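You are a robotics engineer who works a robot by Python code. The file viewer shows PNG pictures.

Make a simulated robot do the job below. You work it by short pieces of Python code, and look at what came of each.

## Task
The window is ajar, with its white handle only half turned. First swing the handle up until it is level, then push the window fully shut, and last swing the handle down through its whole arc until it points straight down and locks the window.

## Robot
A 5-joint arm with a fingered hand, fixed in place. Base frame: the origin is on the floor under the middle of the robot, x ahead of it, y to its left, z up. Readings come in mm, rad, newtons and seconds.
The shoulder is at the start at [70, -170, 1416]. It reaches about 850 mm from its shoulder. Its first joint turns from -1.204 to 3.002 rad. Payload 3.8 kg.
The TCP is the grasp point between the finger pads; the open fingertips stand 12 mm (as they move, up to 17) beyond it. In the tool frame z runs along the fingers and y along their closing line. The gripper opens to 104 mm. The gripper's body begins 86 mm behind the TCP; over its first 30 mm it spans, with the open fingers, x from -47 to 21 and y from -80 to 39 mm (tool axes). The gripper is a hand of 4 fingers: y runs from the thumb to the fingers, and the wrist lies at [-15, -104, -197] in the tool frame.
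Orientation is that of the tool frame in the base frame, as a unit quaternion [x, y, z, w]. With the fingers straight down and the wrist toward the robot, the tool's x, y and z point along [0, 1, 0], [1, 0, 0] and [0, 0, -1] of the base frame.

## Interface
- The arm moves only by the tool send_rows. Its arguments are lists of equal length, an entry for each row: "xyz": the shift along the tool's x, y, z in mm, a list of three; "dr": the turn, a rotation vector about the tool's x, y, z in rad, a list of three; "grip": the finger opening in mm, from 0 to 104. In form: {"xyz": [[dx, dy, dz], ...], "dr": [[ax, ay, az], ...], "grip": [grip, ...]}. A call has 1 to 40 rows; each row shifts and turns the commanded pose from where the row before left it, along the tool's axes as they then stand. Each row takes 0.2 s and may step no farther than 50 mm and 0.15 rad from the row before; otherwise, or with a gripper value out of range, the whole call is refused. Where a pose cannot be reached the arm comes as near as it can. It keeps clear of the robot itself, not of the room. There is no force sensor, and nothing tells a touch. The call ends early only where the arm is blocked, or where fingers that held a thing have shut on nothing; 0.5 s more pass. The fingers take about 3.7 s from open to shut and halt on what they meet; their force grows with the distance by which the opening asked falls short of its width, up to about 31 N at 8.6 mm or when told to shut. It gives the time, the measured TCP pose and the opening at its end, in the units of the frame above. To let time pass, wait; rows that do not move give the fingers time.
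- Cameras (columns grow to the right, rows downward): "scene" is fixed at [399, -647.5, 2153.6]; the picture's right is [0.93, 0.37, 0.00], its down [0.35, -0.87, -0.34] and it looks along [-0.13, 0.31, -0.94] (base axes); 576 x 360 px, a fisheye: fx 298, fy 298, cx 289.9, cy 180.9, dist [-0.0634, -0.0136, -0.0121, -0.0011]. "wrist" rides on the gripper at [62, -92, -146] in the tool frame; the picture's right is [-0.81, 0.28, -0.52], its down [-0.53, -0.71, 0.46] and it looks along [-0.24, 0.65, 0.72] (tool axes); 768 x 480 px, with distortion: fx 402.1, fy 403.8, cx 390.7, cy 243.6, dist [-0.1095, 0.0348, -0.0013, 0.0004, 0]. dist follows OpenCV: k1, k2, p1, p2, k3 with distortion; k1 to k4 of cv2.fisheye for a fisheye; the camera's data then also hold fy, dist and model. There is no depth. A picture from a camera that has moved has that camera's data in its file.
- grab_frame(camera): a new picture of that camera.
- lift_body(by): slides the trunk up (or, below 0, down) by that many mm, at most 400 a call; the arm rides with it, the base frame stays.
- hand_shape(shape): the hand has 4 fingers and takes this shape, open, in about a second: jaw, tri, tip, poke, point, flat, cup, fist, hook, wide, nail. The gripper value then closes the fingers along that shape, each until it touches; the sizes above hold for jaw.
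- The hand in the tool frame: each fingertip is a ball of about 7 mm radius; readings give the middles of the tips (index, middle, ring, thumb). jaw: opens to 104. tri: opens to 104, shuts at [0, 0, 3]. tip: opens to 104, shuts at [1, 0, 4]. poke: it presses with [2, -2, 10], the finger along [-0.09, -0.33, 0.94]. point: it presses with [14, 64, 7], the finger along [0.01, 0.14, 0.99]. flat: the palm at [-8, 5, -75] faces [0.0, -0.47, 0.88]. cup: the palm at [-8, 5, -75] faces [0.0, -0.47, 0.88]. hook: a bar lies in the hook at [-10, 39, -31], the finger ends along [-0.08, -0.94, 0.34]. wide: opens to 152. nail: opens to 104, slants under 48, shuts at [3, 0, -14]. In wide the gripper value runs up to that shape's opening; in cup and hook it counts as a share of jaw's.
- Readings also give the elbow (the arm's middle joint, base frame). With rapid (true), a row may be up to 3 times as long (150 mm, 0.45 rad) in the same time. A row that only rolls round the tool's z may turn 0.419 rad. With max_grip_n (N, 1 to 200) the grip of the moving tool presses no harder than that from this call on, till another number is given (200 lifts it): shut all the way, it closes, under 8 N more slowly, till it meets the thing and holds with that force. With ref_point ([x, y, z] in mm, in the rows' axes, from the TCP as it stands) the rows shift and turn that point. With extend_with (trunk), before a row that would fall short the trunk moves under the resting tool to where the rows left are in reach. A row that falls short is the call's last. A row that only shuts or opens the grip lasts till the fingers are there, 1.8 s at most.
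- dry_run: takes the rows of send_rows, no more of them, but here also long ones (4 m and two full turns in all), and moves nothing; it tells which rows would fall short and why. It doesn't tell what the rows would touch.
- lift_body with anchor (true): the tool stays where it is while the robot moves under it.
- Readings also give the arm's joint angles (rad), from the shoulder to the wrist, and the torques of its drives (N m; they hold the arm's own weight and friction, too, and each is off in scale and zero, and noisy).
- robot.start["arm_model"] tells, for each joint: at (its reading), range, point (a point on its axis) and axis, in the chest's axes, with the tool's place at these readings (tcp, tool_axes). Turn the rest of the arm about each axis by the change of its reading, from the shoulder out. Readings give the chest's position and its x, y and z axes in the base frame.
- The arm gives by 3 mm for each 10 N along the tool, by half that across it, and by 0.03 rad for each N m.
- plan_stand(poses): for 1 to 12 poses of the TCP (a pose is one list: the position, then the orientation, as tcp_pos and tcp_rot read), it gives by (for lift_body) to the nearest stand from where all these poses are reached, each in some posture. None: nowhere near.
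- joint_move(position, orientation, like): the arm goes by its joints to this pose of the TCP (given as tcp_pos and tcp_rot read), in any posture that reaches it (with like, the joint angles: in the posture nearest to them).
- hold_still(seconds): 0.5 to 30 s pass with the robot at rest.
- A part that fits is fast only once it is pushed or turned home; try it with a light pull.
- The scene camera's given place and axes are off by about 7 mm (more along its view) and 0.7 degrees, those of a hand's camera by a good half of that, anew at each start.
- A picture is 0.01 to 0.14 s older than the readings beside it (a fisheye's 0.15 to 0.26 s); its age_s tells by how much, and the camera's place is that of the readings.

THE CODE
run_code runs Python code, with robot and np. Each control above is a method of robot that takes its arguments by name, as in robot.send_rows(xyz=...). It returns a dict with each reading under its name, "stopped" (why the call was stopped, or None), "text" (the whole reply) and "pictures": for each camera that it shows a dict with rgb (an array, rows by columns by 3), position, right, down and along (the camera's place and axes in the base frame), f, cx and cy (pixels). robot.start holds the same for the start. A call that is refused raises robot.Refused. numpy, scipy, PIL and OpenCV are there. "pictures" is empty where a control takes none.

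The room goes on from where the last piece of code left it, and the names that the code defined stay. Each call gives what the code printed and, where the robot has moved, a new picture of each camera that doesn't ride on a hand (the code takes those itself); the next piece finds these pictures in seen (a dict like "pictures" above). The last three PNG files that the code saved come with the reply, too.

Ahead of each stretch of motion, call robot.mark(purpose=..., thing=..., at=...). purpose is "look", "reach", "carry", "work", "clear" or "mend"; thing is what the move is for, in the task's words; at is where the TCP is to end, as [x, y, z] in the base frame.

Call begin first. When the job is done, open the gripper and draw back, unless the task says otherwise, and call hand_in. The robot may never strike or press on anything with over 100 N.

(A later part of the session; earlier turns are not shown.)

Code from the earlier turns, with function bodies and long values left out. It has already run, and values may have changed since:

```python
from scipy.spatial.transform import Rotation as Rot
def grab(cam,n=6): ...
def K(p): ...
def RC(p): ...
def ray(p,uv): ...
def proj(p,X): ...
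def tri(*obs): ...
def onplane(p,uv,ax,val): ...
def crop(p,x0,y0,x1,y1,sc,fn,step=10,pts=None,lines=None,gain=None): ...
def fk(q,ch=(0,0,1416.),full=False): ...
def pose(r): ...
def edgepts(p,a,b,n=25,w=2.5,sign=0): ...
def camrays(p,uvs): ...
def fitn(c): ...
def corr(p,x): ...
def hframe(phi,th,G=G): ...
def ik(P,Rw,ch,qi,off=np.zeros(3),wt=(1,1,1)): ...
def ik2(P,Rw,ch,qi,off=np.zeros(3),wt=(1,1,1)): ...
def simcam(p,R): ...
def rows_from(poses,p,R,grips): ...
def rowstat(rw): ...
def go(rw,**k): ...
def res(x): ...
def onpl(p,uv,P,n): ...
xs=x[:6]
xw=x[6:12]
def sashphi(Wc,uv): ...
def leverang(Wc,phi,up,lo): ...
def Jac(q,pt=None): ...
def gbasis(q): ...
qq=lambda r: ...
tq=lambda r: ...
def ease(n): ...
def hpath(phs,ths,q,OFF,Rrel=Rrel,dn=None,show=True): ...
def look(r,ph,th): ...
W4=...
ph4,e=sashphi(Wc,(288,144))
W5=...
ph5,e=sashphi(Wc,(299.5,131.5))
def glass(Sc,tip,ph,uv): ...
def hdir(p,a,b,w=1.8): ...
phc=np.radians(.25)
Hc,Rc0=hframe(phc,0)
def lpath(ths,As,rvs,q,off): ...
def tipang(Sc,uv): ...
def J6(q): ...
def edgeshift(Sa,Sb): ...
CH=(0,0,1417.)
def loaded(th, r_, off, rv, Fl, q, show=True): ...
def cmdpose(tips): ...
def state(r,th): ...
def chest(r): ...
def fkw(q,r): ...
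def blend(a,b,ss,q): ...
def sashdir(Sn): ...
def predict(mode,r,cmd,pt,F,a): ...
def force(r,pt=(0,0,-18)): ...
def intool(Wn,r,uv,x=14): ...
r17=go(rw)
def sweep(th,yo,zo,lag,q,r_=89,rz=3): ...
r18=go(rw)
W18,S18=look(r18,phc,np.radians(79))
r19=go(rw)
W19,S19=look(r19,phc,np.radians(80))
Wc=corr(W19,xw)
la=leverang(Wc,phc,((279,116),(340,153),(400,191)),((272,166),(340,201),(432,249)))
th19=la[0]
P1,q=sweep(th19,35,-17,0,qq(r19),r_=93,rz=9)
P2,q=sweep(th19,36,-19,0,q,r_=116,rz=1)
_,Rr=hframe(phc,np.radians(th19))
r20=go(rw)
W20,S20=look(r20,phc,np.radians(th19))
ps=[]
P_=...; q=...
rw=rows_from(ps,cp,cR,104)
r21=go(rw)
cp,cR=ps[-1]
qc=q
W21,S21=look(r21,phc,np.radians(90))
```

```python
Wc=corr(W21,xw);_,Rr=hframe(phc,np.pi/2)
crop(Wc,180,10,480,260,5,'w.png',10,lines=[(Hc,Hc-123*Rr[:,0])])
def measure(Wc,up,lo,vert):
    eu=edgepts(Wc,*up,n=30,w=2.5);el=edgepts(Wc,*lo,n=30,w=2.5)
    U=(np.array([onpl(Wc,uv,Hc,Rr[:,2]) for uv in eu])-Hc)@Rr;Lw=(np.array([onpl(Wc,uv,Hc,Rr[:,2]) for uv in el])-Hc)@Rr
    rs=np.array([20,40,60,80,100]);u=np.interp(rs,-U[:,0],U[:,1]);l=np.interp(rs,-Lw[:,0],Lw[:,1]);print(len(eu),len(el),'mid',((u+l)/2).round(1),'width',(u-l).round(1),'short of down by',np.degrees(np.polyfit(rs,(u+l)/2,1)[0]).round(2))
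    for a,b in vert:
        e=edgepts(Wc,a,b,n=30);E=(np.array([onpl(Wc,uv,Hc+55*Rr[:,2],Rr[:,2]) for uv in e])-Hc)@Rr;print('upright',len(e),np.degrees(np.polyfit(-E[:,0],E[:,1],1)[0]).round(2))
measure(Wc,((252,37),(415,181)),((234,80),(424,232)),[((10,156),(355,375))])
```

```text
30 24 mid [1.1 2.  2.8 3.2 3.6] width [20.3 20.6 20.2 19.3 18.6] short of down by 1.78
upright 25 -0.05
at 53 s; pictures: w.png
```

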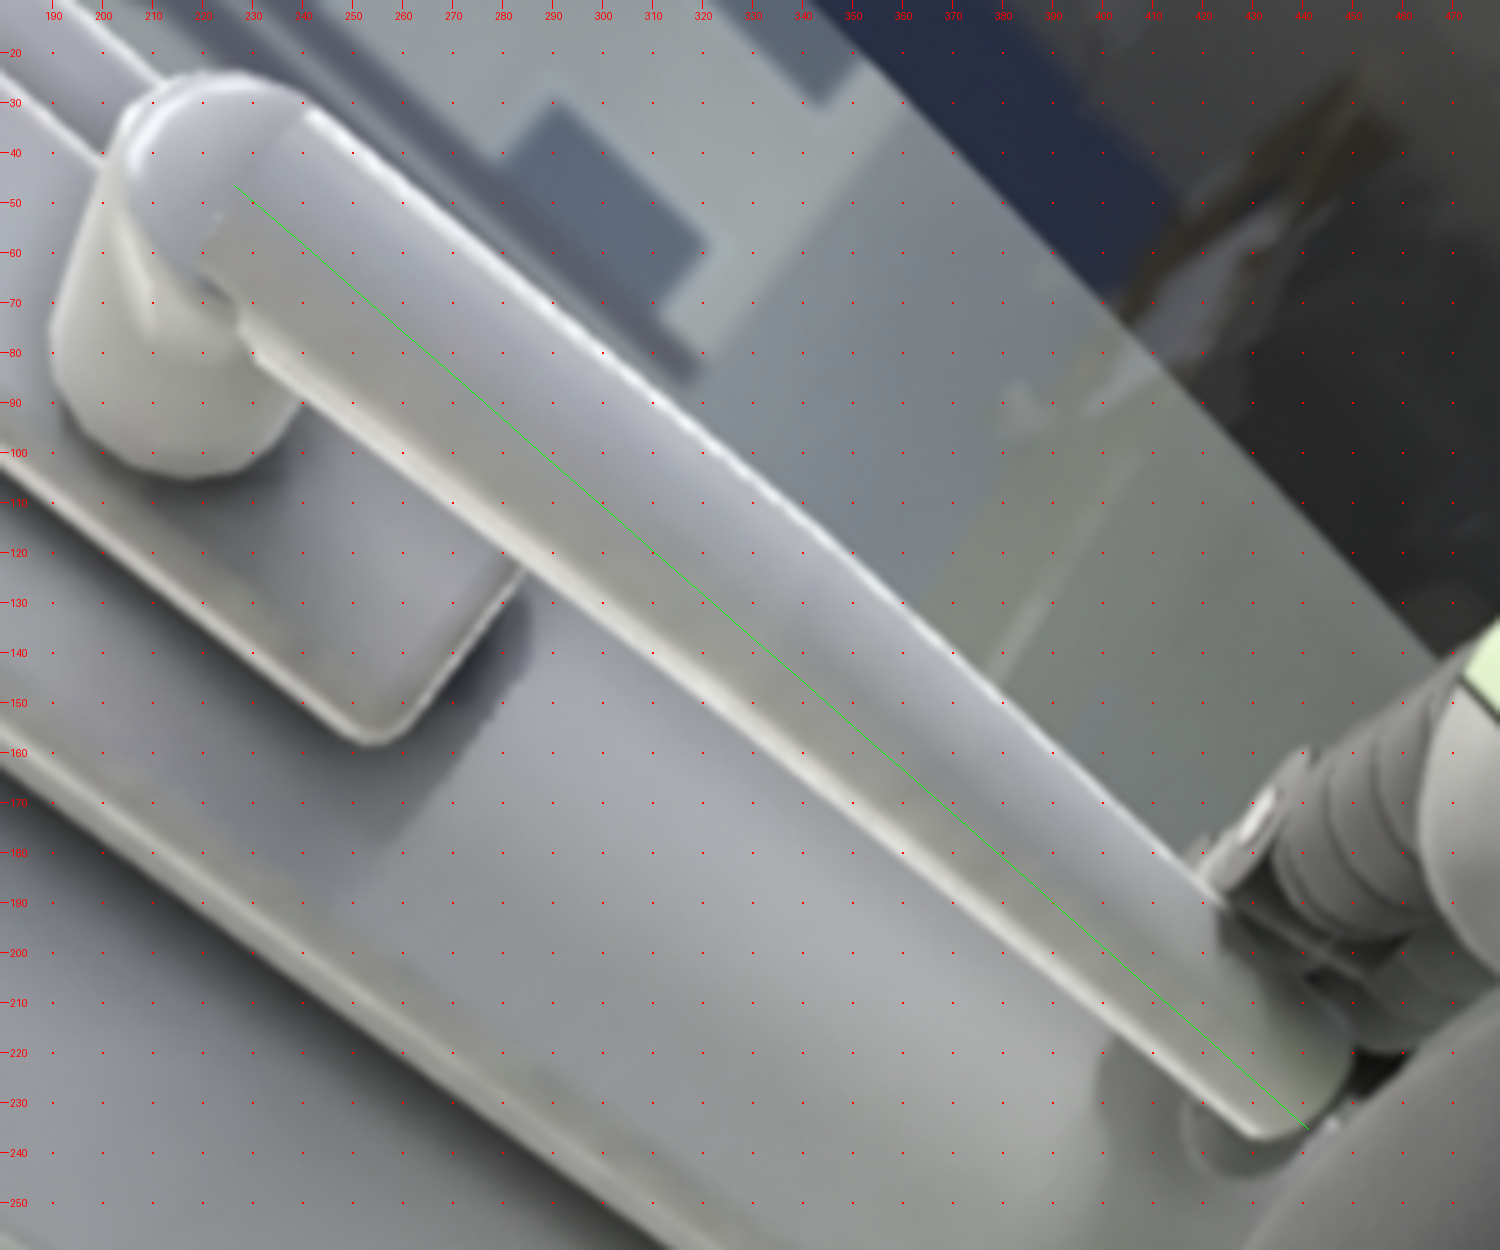

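```python
cp,cR=cmdpose(r21['fingertips']);print(cp)
q,_=ik2(np.array([732.5,-311.5,1396.]),cR,CH,qc);P_=fk(q,CH)
rw=rows_from([P_],cp,cR,104);rowstat(rw)
robot.mark(purpose='work',thing='white window handle: press home, straight down',at=P_[0].tolist())
r22=go(rw);cp,cR=P_;qc=q
W22,S22=look(r22,phc,np.radians(90));sashdir(S22)
Wc=corr(W22,xw);crop(Wc,180,10,480,260,5,'w.png',10,lines=[(Hc,Hc-123*Rr[:,0])])
```

```text
would fall short: row 1 (row 1: the arm can't take that pose from this posture; short by 489.0 mm and 0.017 rad; no clear posture reaches the last pose from here; with extend_with the robot looks for a place from which the rows are in reach)
fingertips at the last pose, as now bent (base frame): [[295.0, -550.0, 1503.0], [293.0, -541.0, 1487.0], [287.0, -543.0, 1471.0], [255.0, -429.0, 1505.0]]
[1.    1.    0.999]
[ 733.431 -322.559 1397.89 ]
1 rows; max step 11.3 max turn 0.015
stopped in row 1: the arm was blocked; the commanded pose is now the measured one
time_s: 53.9
tcp_pos: [725.5, -344.6, 1401.2]
tcp_rot: [0.769, 0.114, 0.615, -0.132]
opening: 96.7
shape: jaw
fingertips: [[5.5, 66.4, -0.7], [-10.8, 58.9, 4.3], [-28.4, 59.9, 0.8], [-0.1, -58.3, 1.2]]
joint angles: [0.822, 0.349, 0.0, 1.731, 0.0, -1.218, 1.709]
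joint torques: [12.88, -8.83, -0.37, 6.14, -0.01, 1.55, -0.48]
elbow: [323.9, -284.2, 1219.5]
joints allow a turn about the tool's z of: [0.0, -0.349]
trunk travel left (down, up): [-868.0, 72.0]
chest position: [0.3, -35.4, 1417.2]
chest axes: [[1.0, -0.0002, 0.0002], [0.0002, 0.9997, 0.0247], [-0.0002, -0.0247, 0.9997]]
stopped in row 1: the arm was blocked; the commanded pose is now the measured one
force (array([-0.8, 26.1, -4.2]), array([ 0.1, -0. , -0. , -0.4,  0. ])) [ -4.2   -26.103  -0.686] pos err [ -7.  -33.1   5.2] [ 0.05 -0.01  0.11]
sash [(0.11, 40, 0.1), (-0.07, 40, 0.12), (0.2, 39, 0.11)] 0.08
at 55 s; pictures: scene, c.png, w.png
```

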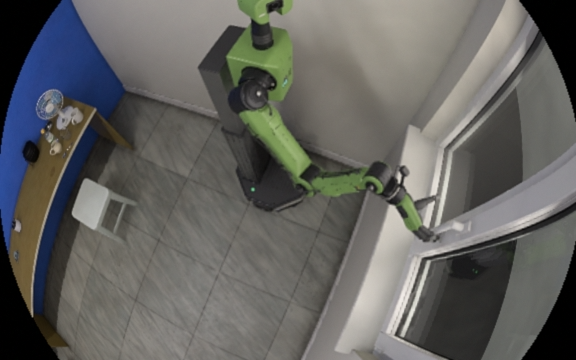

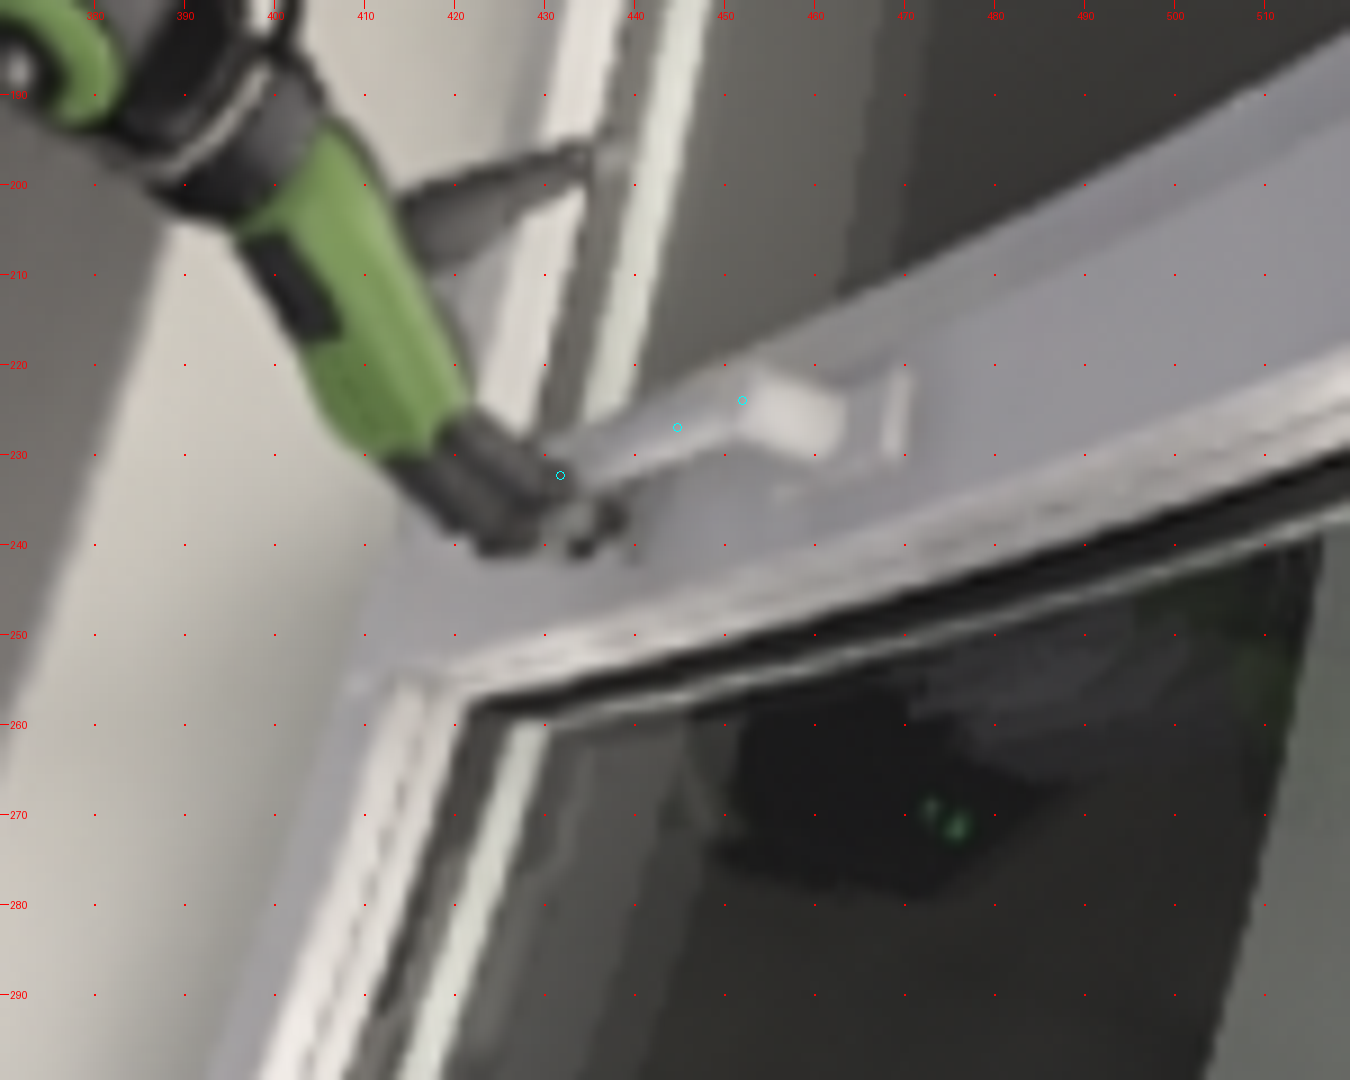

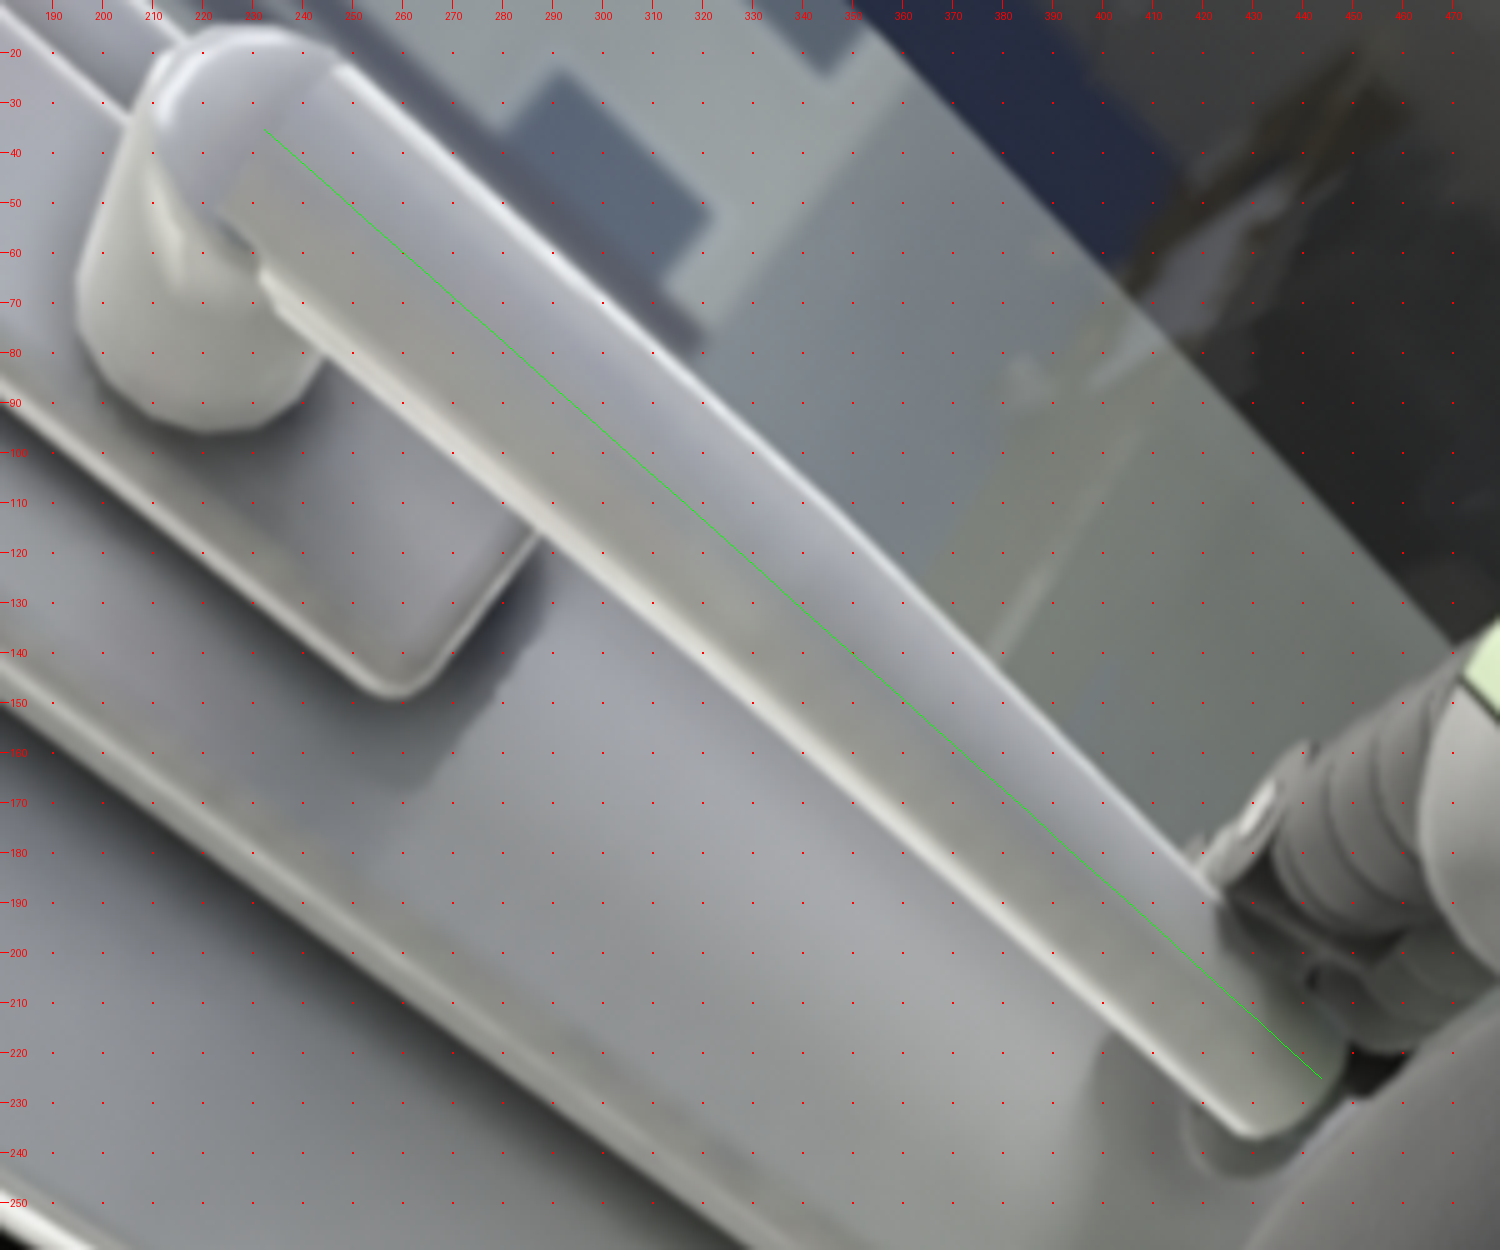

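```python
measure(Wc,((255,26),(415,179)),((237,73),(424,233)),[])
cp,cR=cmdpose(r22['fingertips']);print(cp)
q=qc;ps=[]
A_=np.array([727.,-359,1399.]);way=[cp+(A_-cp)*s for s in[.12,.32,.55,.78,1]]+[A_+[0,-4,0]-d_*cR[:,2] for d_ in[6,20,42,68,92,110,120]]
for P in way:
    q,_=ik2(P,cR,CH,q);ps.append(fk(q,CH));print(q,P.round(),((ps[-1][0]+ps[-1][1]@[6,59,3.5]-Hc)@Rc0).round())
rw=rows_from(ps,cp,cR,104);rowstat(rw);d=robot.dry_run(**rw)['text'];print(d)
if d.startswith('every row'):
    robot.mark(purpose='clear',thing='white window handle',at=ps[-1][0].tolist())
    r23=go(rw);cp,cR=ps[-1];qc=q
    W23,S23=look(r23,phc,np.radians(90));sashdir(S23)
    crop(corr(W23,xw),0,0,768,480,2,'w.png',20,lines=[(Hc,Hc-123*Rr[:,0])])
    crop(corr(S23,xs),410,200,490,260,16,'c.png',5,lines=[(Hc,Hc-123*Rr[:,0])])
```

```text
30 30 mid [-0.6 -0.4 -0.5 -1.  -1.4] width [21.  20.7 20.3 19.5 18.9] short of down by -0.6
would fall short: row 1 (row 1: the arm can't take that pose from this posture; short by 491.0 mm and 0.017 rad; no clear posture reaches the last pose from here; with extend_with the robot looks for a place from which the rows are in reach)
fingertips at the last pose, as now bent (base frame): [[295.0, -548.0, 1506.0], [293.0, -539.0, 1488.0], [287.0, -541.0, 1472.0], [255.0, -428.0, 1506.0]]
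[1.001 1.    1.   ]
[ 732.012 -316.681 1399.283]
[ 0.812  0.363  1.696 -1.177  1.737] [ 731. -322. 1399.] [  18. -117.   33.]
[ 0.809  0.379  1.692 -1.17   1.747] [ 730. -330. 1399.] [  10. -116.   32.]
[ 0.806  0.398  1.687 -1.162  1.758] [ 729. -340. 1399.] [  -0. -116.   30.]
[ 0.802  0.416  1.681 -1.153  1.769] [ 728. -350. 1399.] [ -10. -116.   28.]
[ 0.799  0.434  1.675 -1.144  1.779] [ 727. -359. 1399.] [ -20. -116.   26.]
[ 0.789  0.452  1.693 -1.152  1.793] [ 721. -365. 1400.] [ -26. -114.   19.]
[ 0.765  0.479  1.745 -1.182  1.817] [ 709. -370. 1403.] [ -31. -111.    6.]
[ 0.727  0.524  1.823 -1.225  1.858] [ 688. -377. 1408.] [ -39. -106.  -16.]
[ 0.68   0.586  1.91  -1.268  1.916] [ 665. -386. 1413.] [ -48. -100.  -42.]
[ 0.631  0.652  1.987 -1.297  1.983] [ 642. -394. 1418.] [-56. -94. -66.]
[ 0.587  0.712  2.042 -1.307  2.047] [ 626. -400. 1422.] [-62. -89. -83.]
[ 0.558  0.752  2.071 -1.305  2.091] [ 617. -403. 1424.] [-66. -86. -93.]
12 rows; max step 26.0 max turn 0.036
every row is in reach
fingertips at the last pose, as now bent (base frame): [[625.0, -470.0, 1432.0], [627.0, -461.0, 1415.0], [622.0, -464.0, 1398.0], [610.0, -344.0, 1422.0]]
None
time_s: 57.7
tcp_pos: [616.8, -401.8, 1422.8]
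tcp_rot: [0.747, 0.063, 0.661, -0.033]
opening: 98.1
shape: jaw
fingertips: [[5.5, 55.0, 3.4], [-10.8, 58.9, 4.3], [-28.4, 59.9, 0.8], [-0.1, -58.3, 1.2]]
joint angles: [0.562, 0.749, 0.0, 2.075, 0.0, -1.311, 2.086]
joint torques: [11.39, 9.21, -0.06, 2.09, -0.02, 0.94, 0.08]
elbow: [227.5, -400.7, 1221.5]
joints allow a turn about the tool's z of: [0.0, 0.0]
trunk travel left (down, up): [-868.0, 72.0]
chest position: [0.5, -0.8, 1417.4]
chest axes: [[1.0, 0.0, 0.0001], [0.0, 1.0, 0.0003], [-0.0001, -0.0003, 1.0]]
force (array([-0.1, -2.6,  0.7]), array([ 0.1, -0.1, -0. , -0.2, -0. ])) [ 0.7    2.6   -0.111] pos err [ 0.   1.4 -1.2] [ 0.15 -0.05 -0.09]
sash [(0.11, 40, 0.1), (-0.07, 40, 0.13), (0.21, 39, 0.11)] 0.08
at 58 s; pictures: scene, w.png, c.png
```

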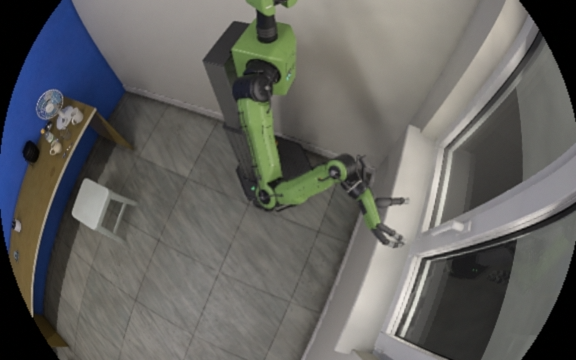

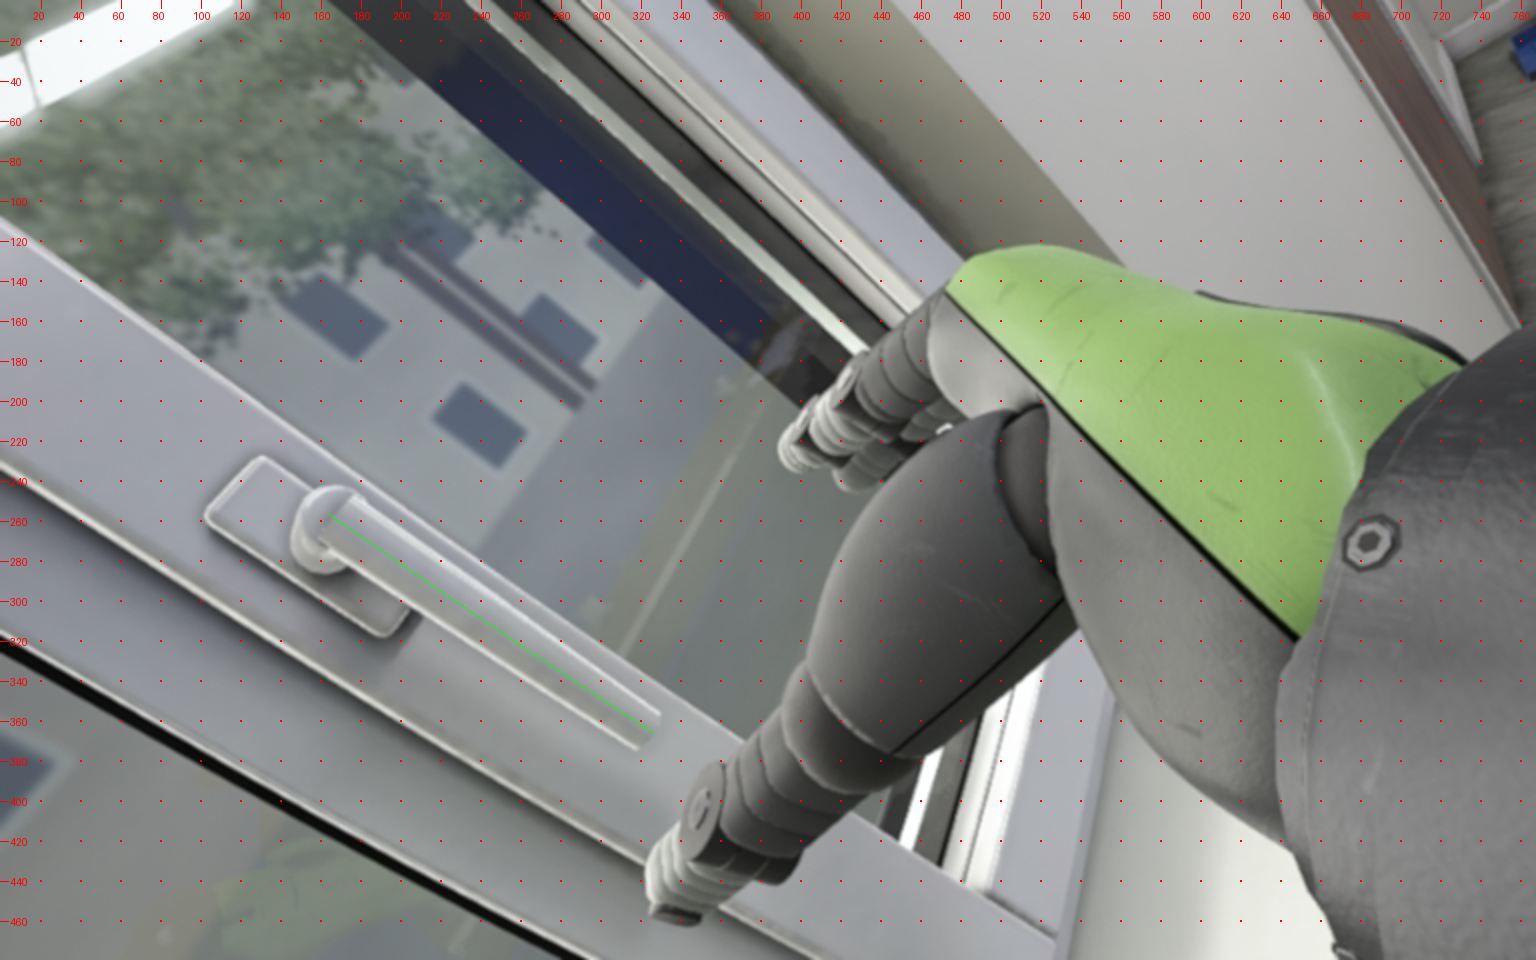

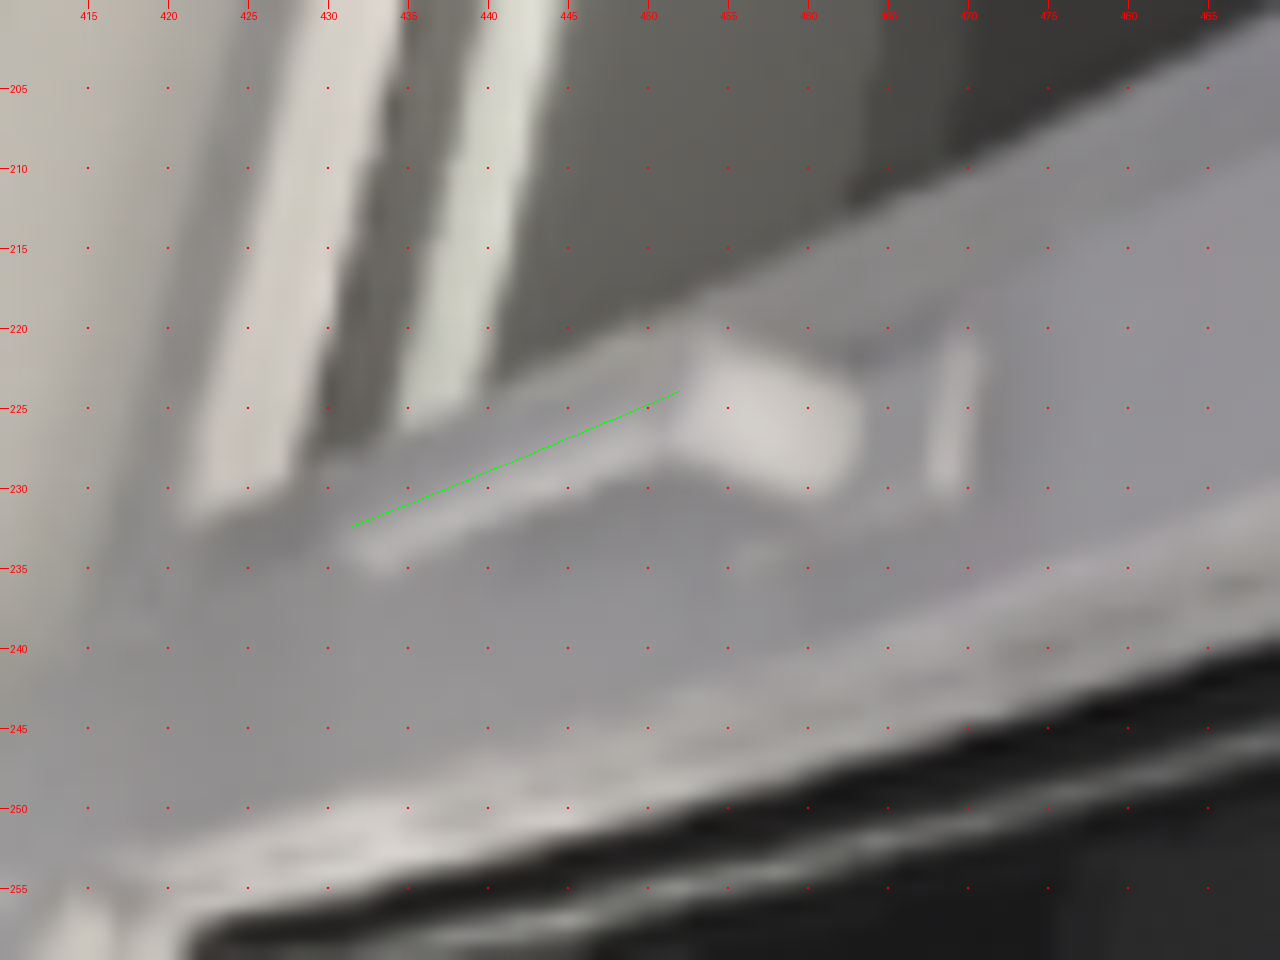

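Request:
hand_in()

```text
Handed in.
```

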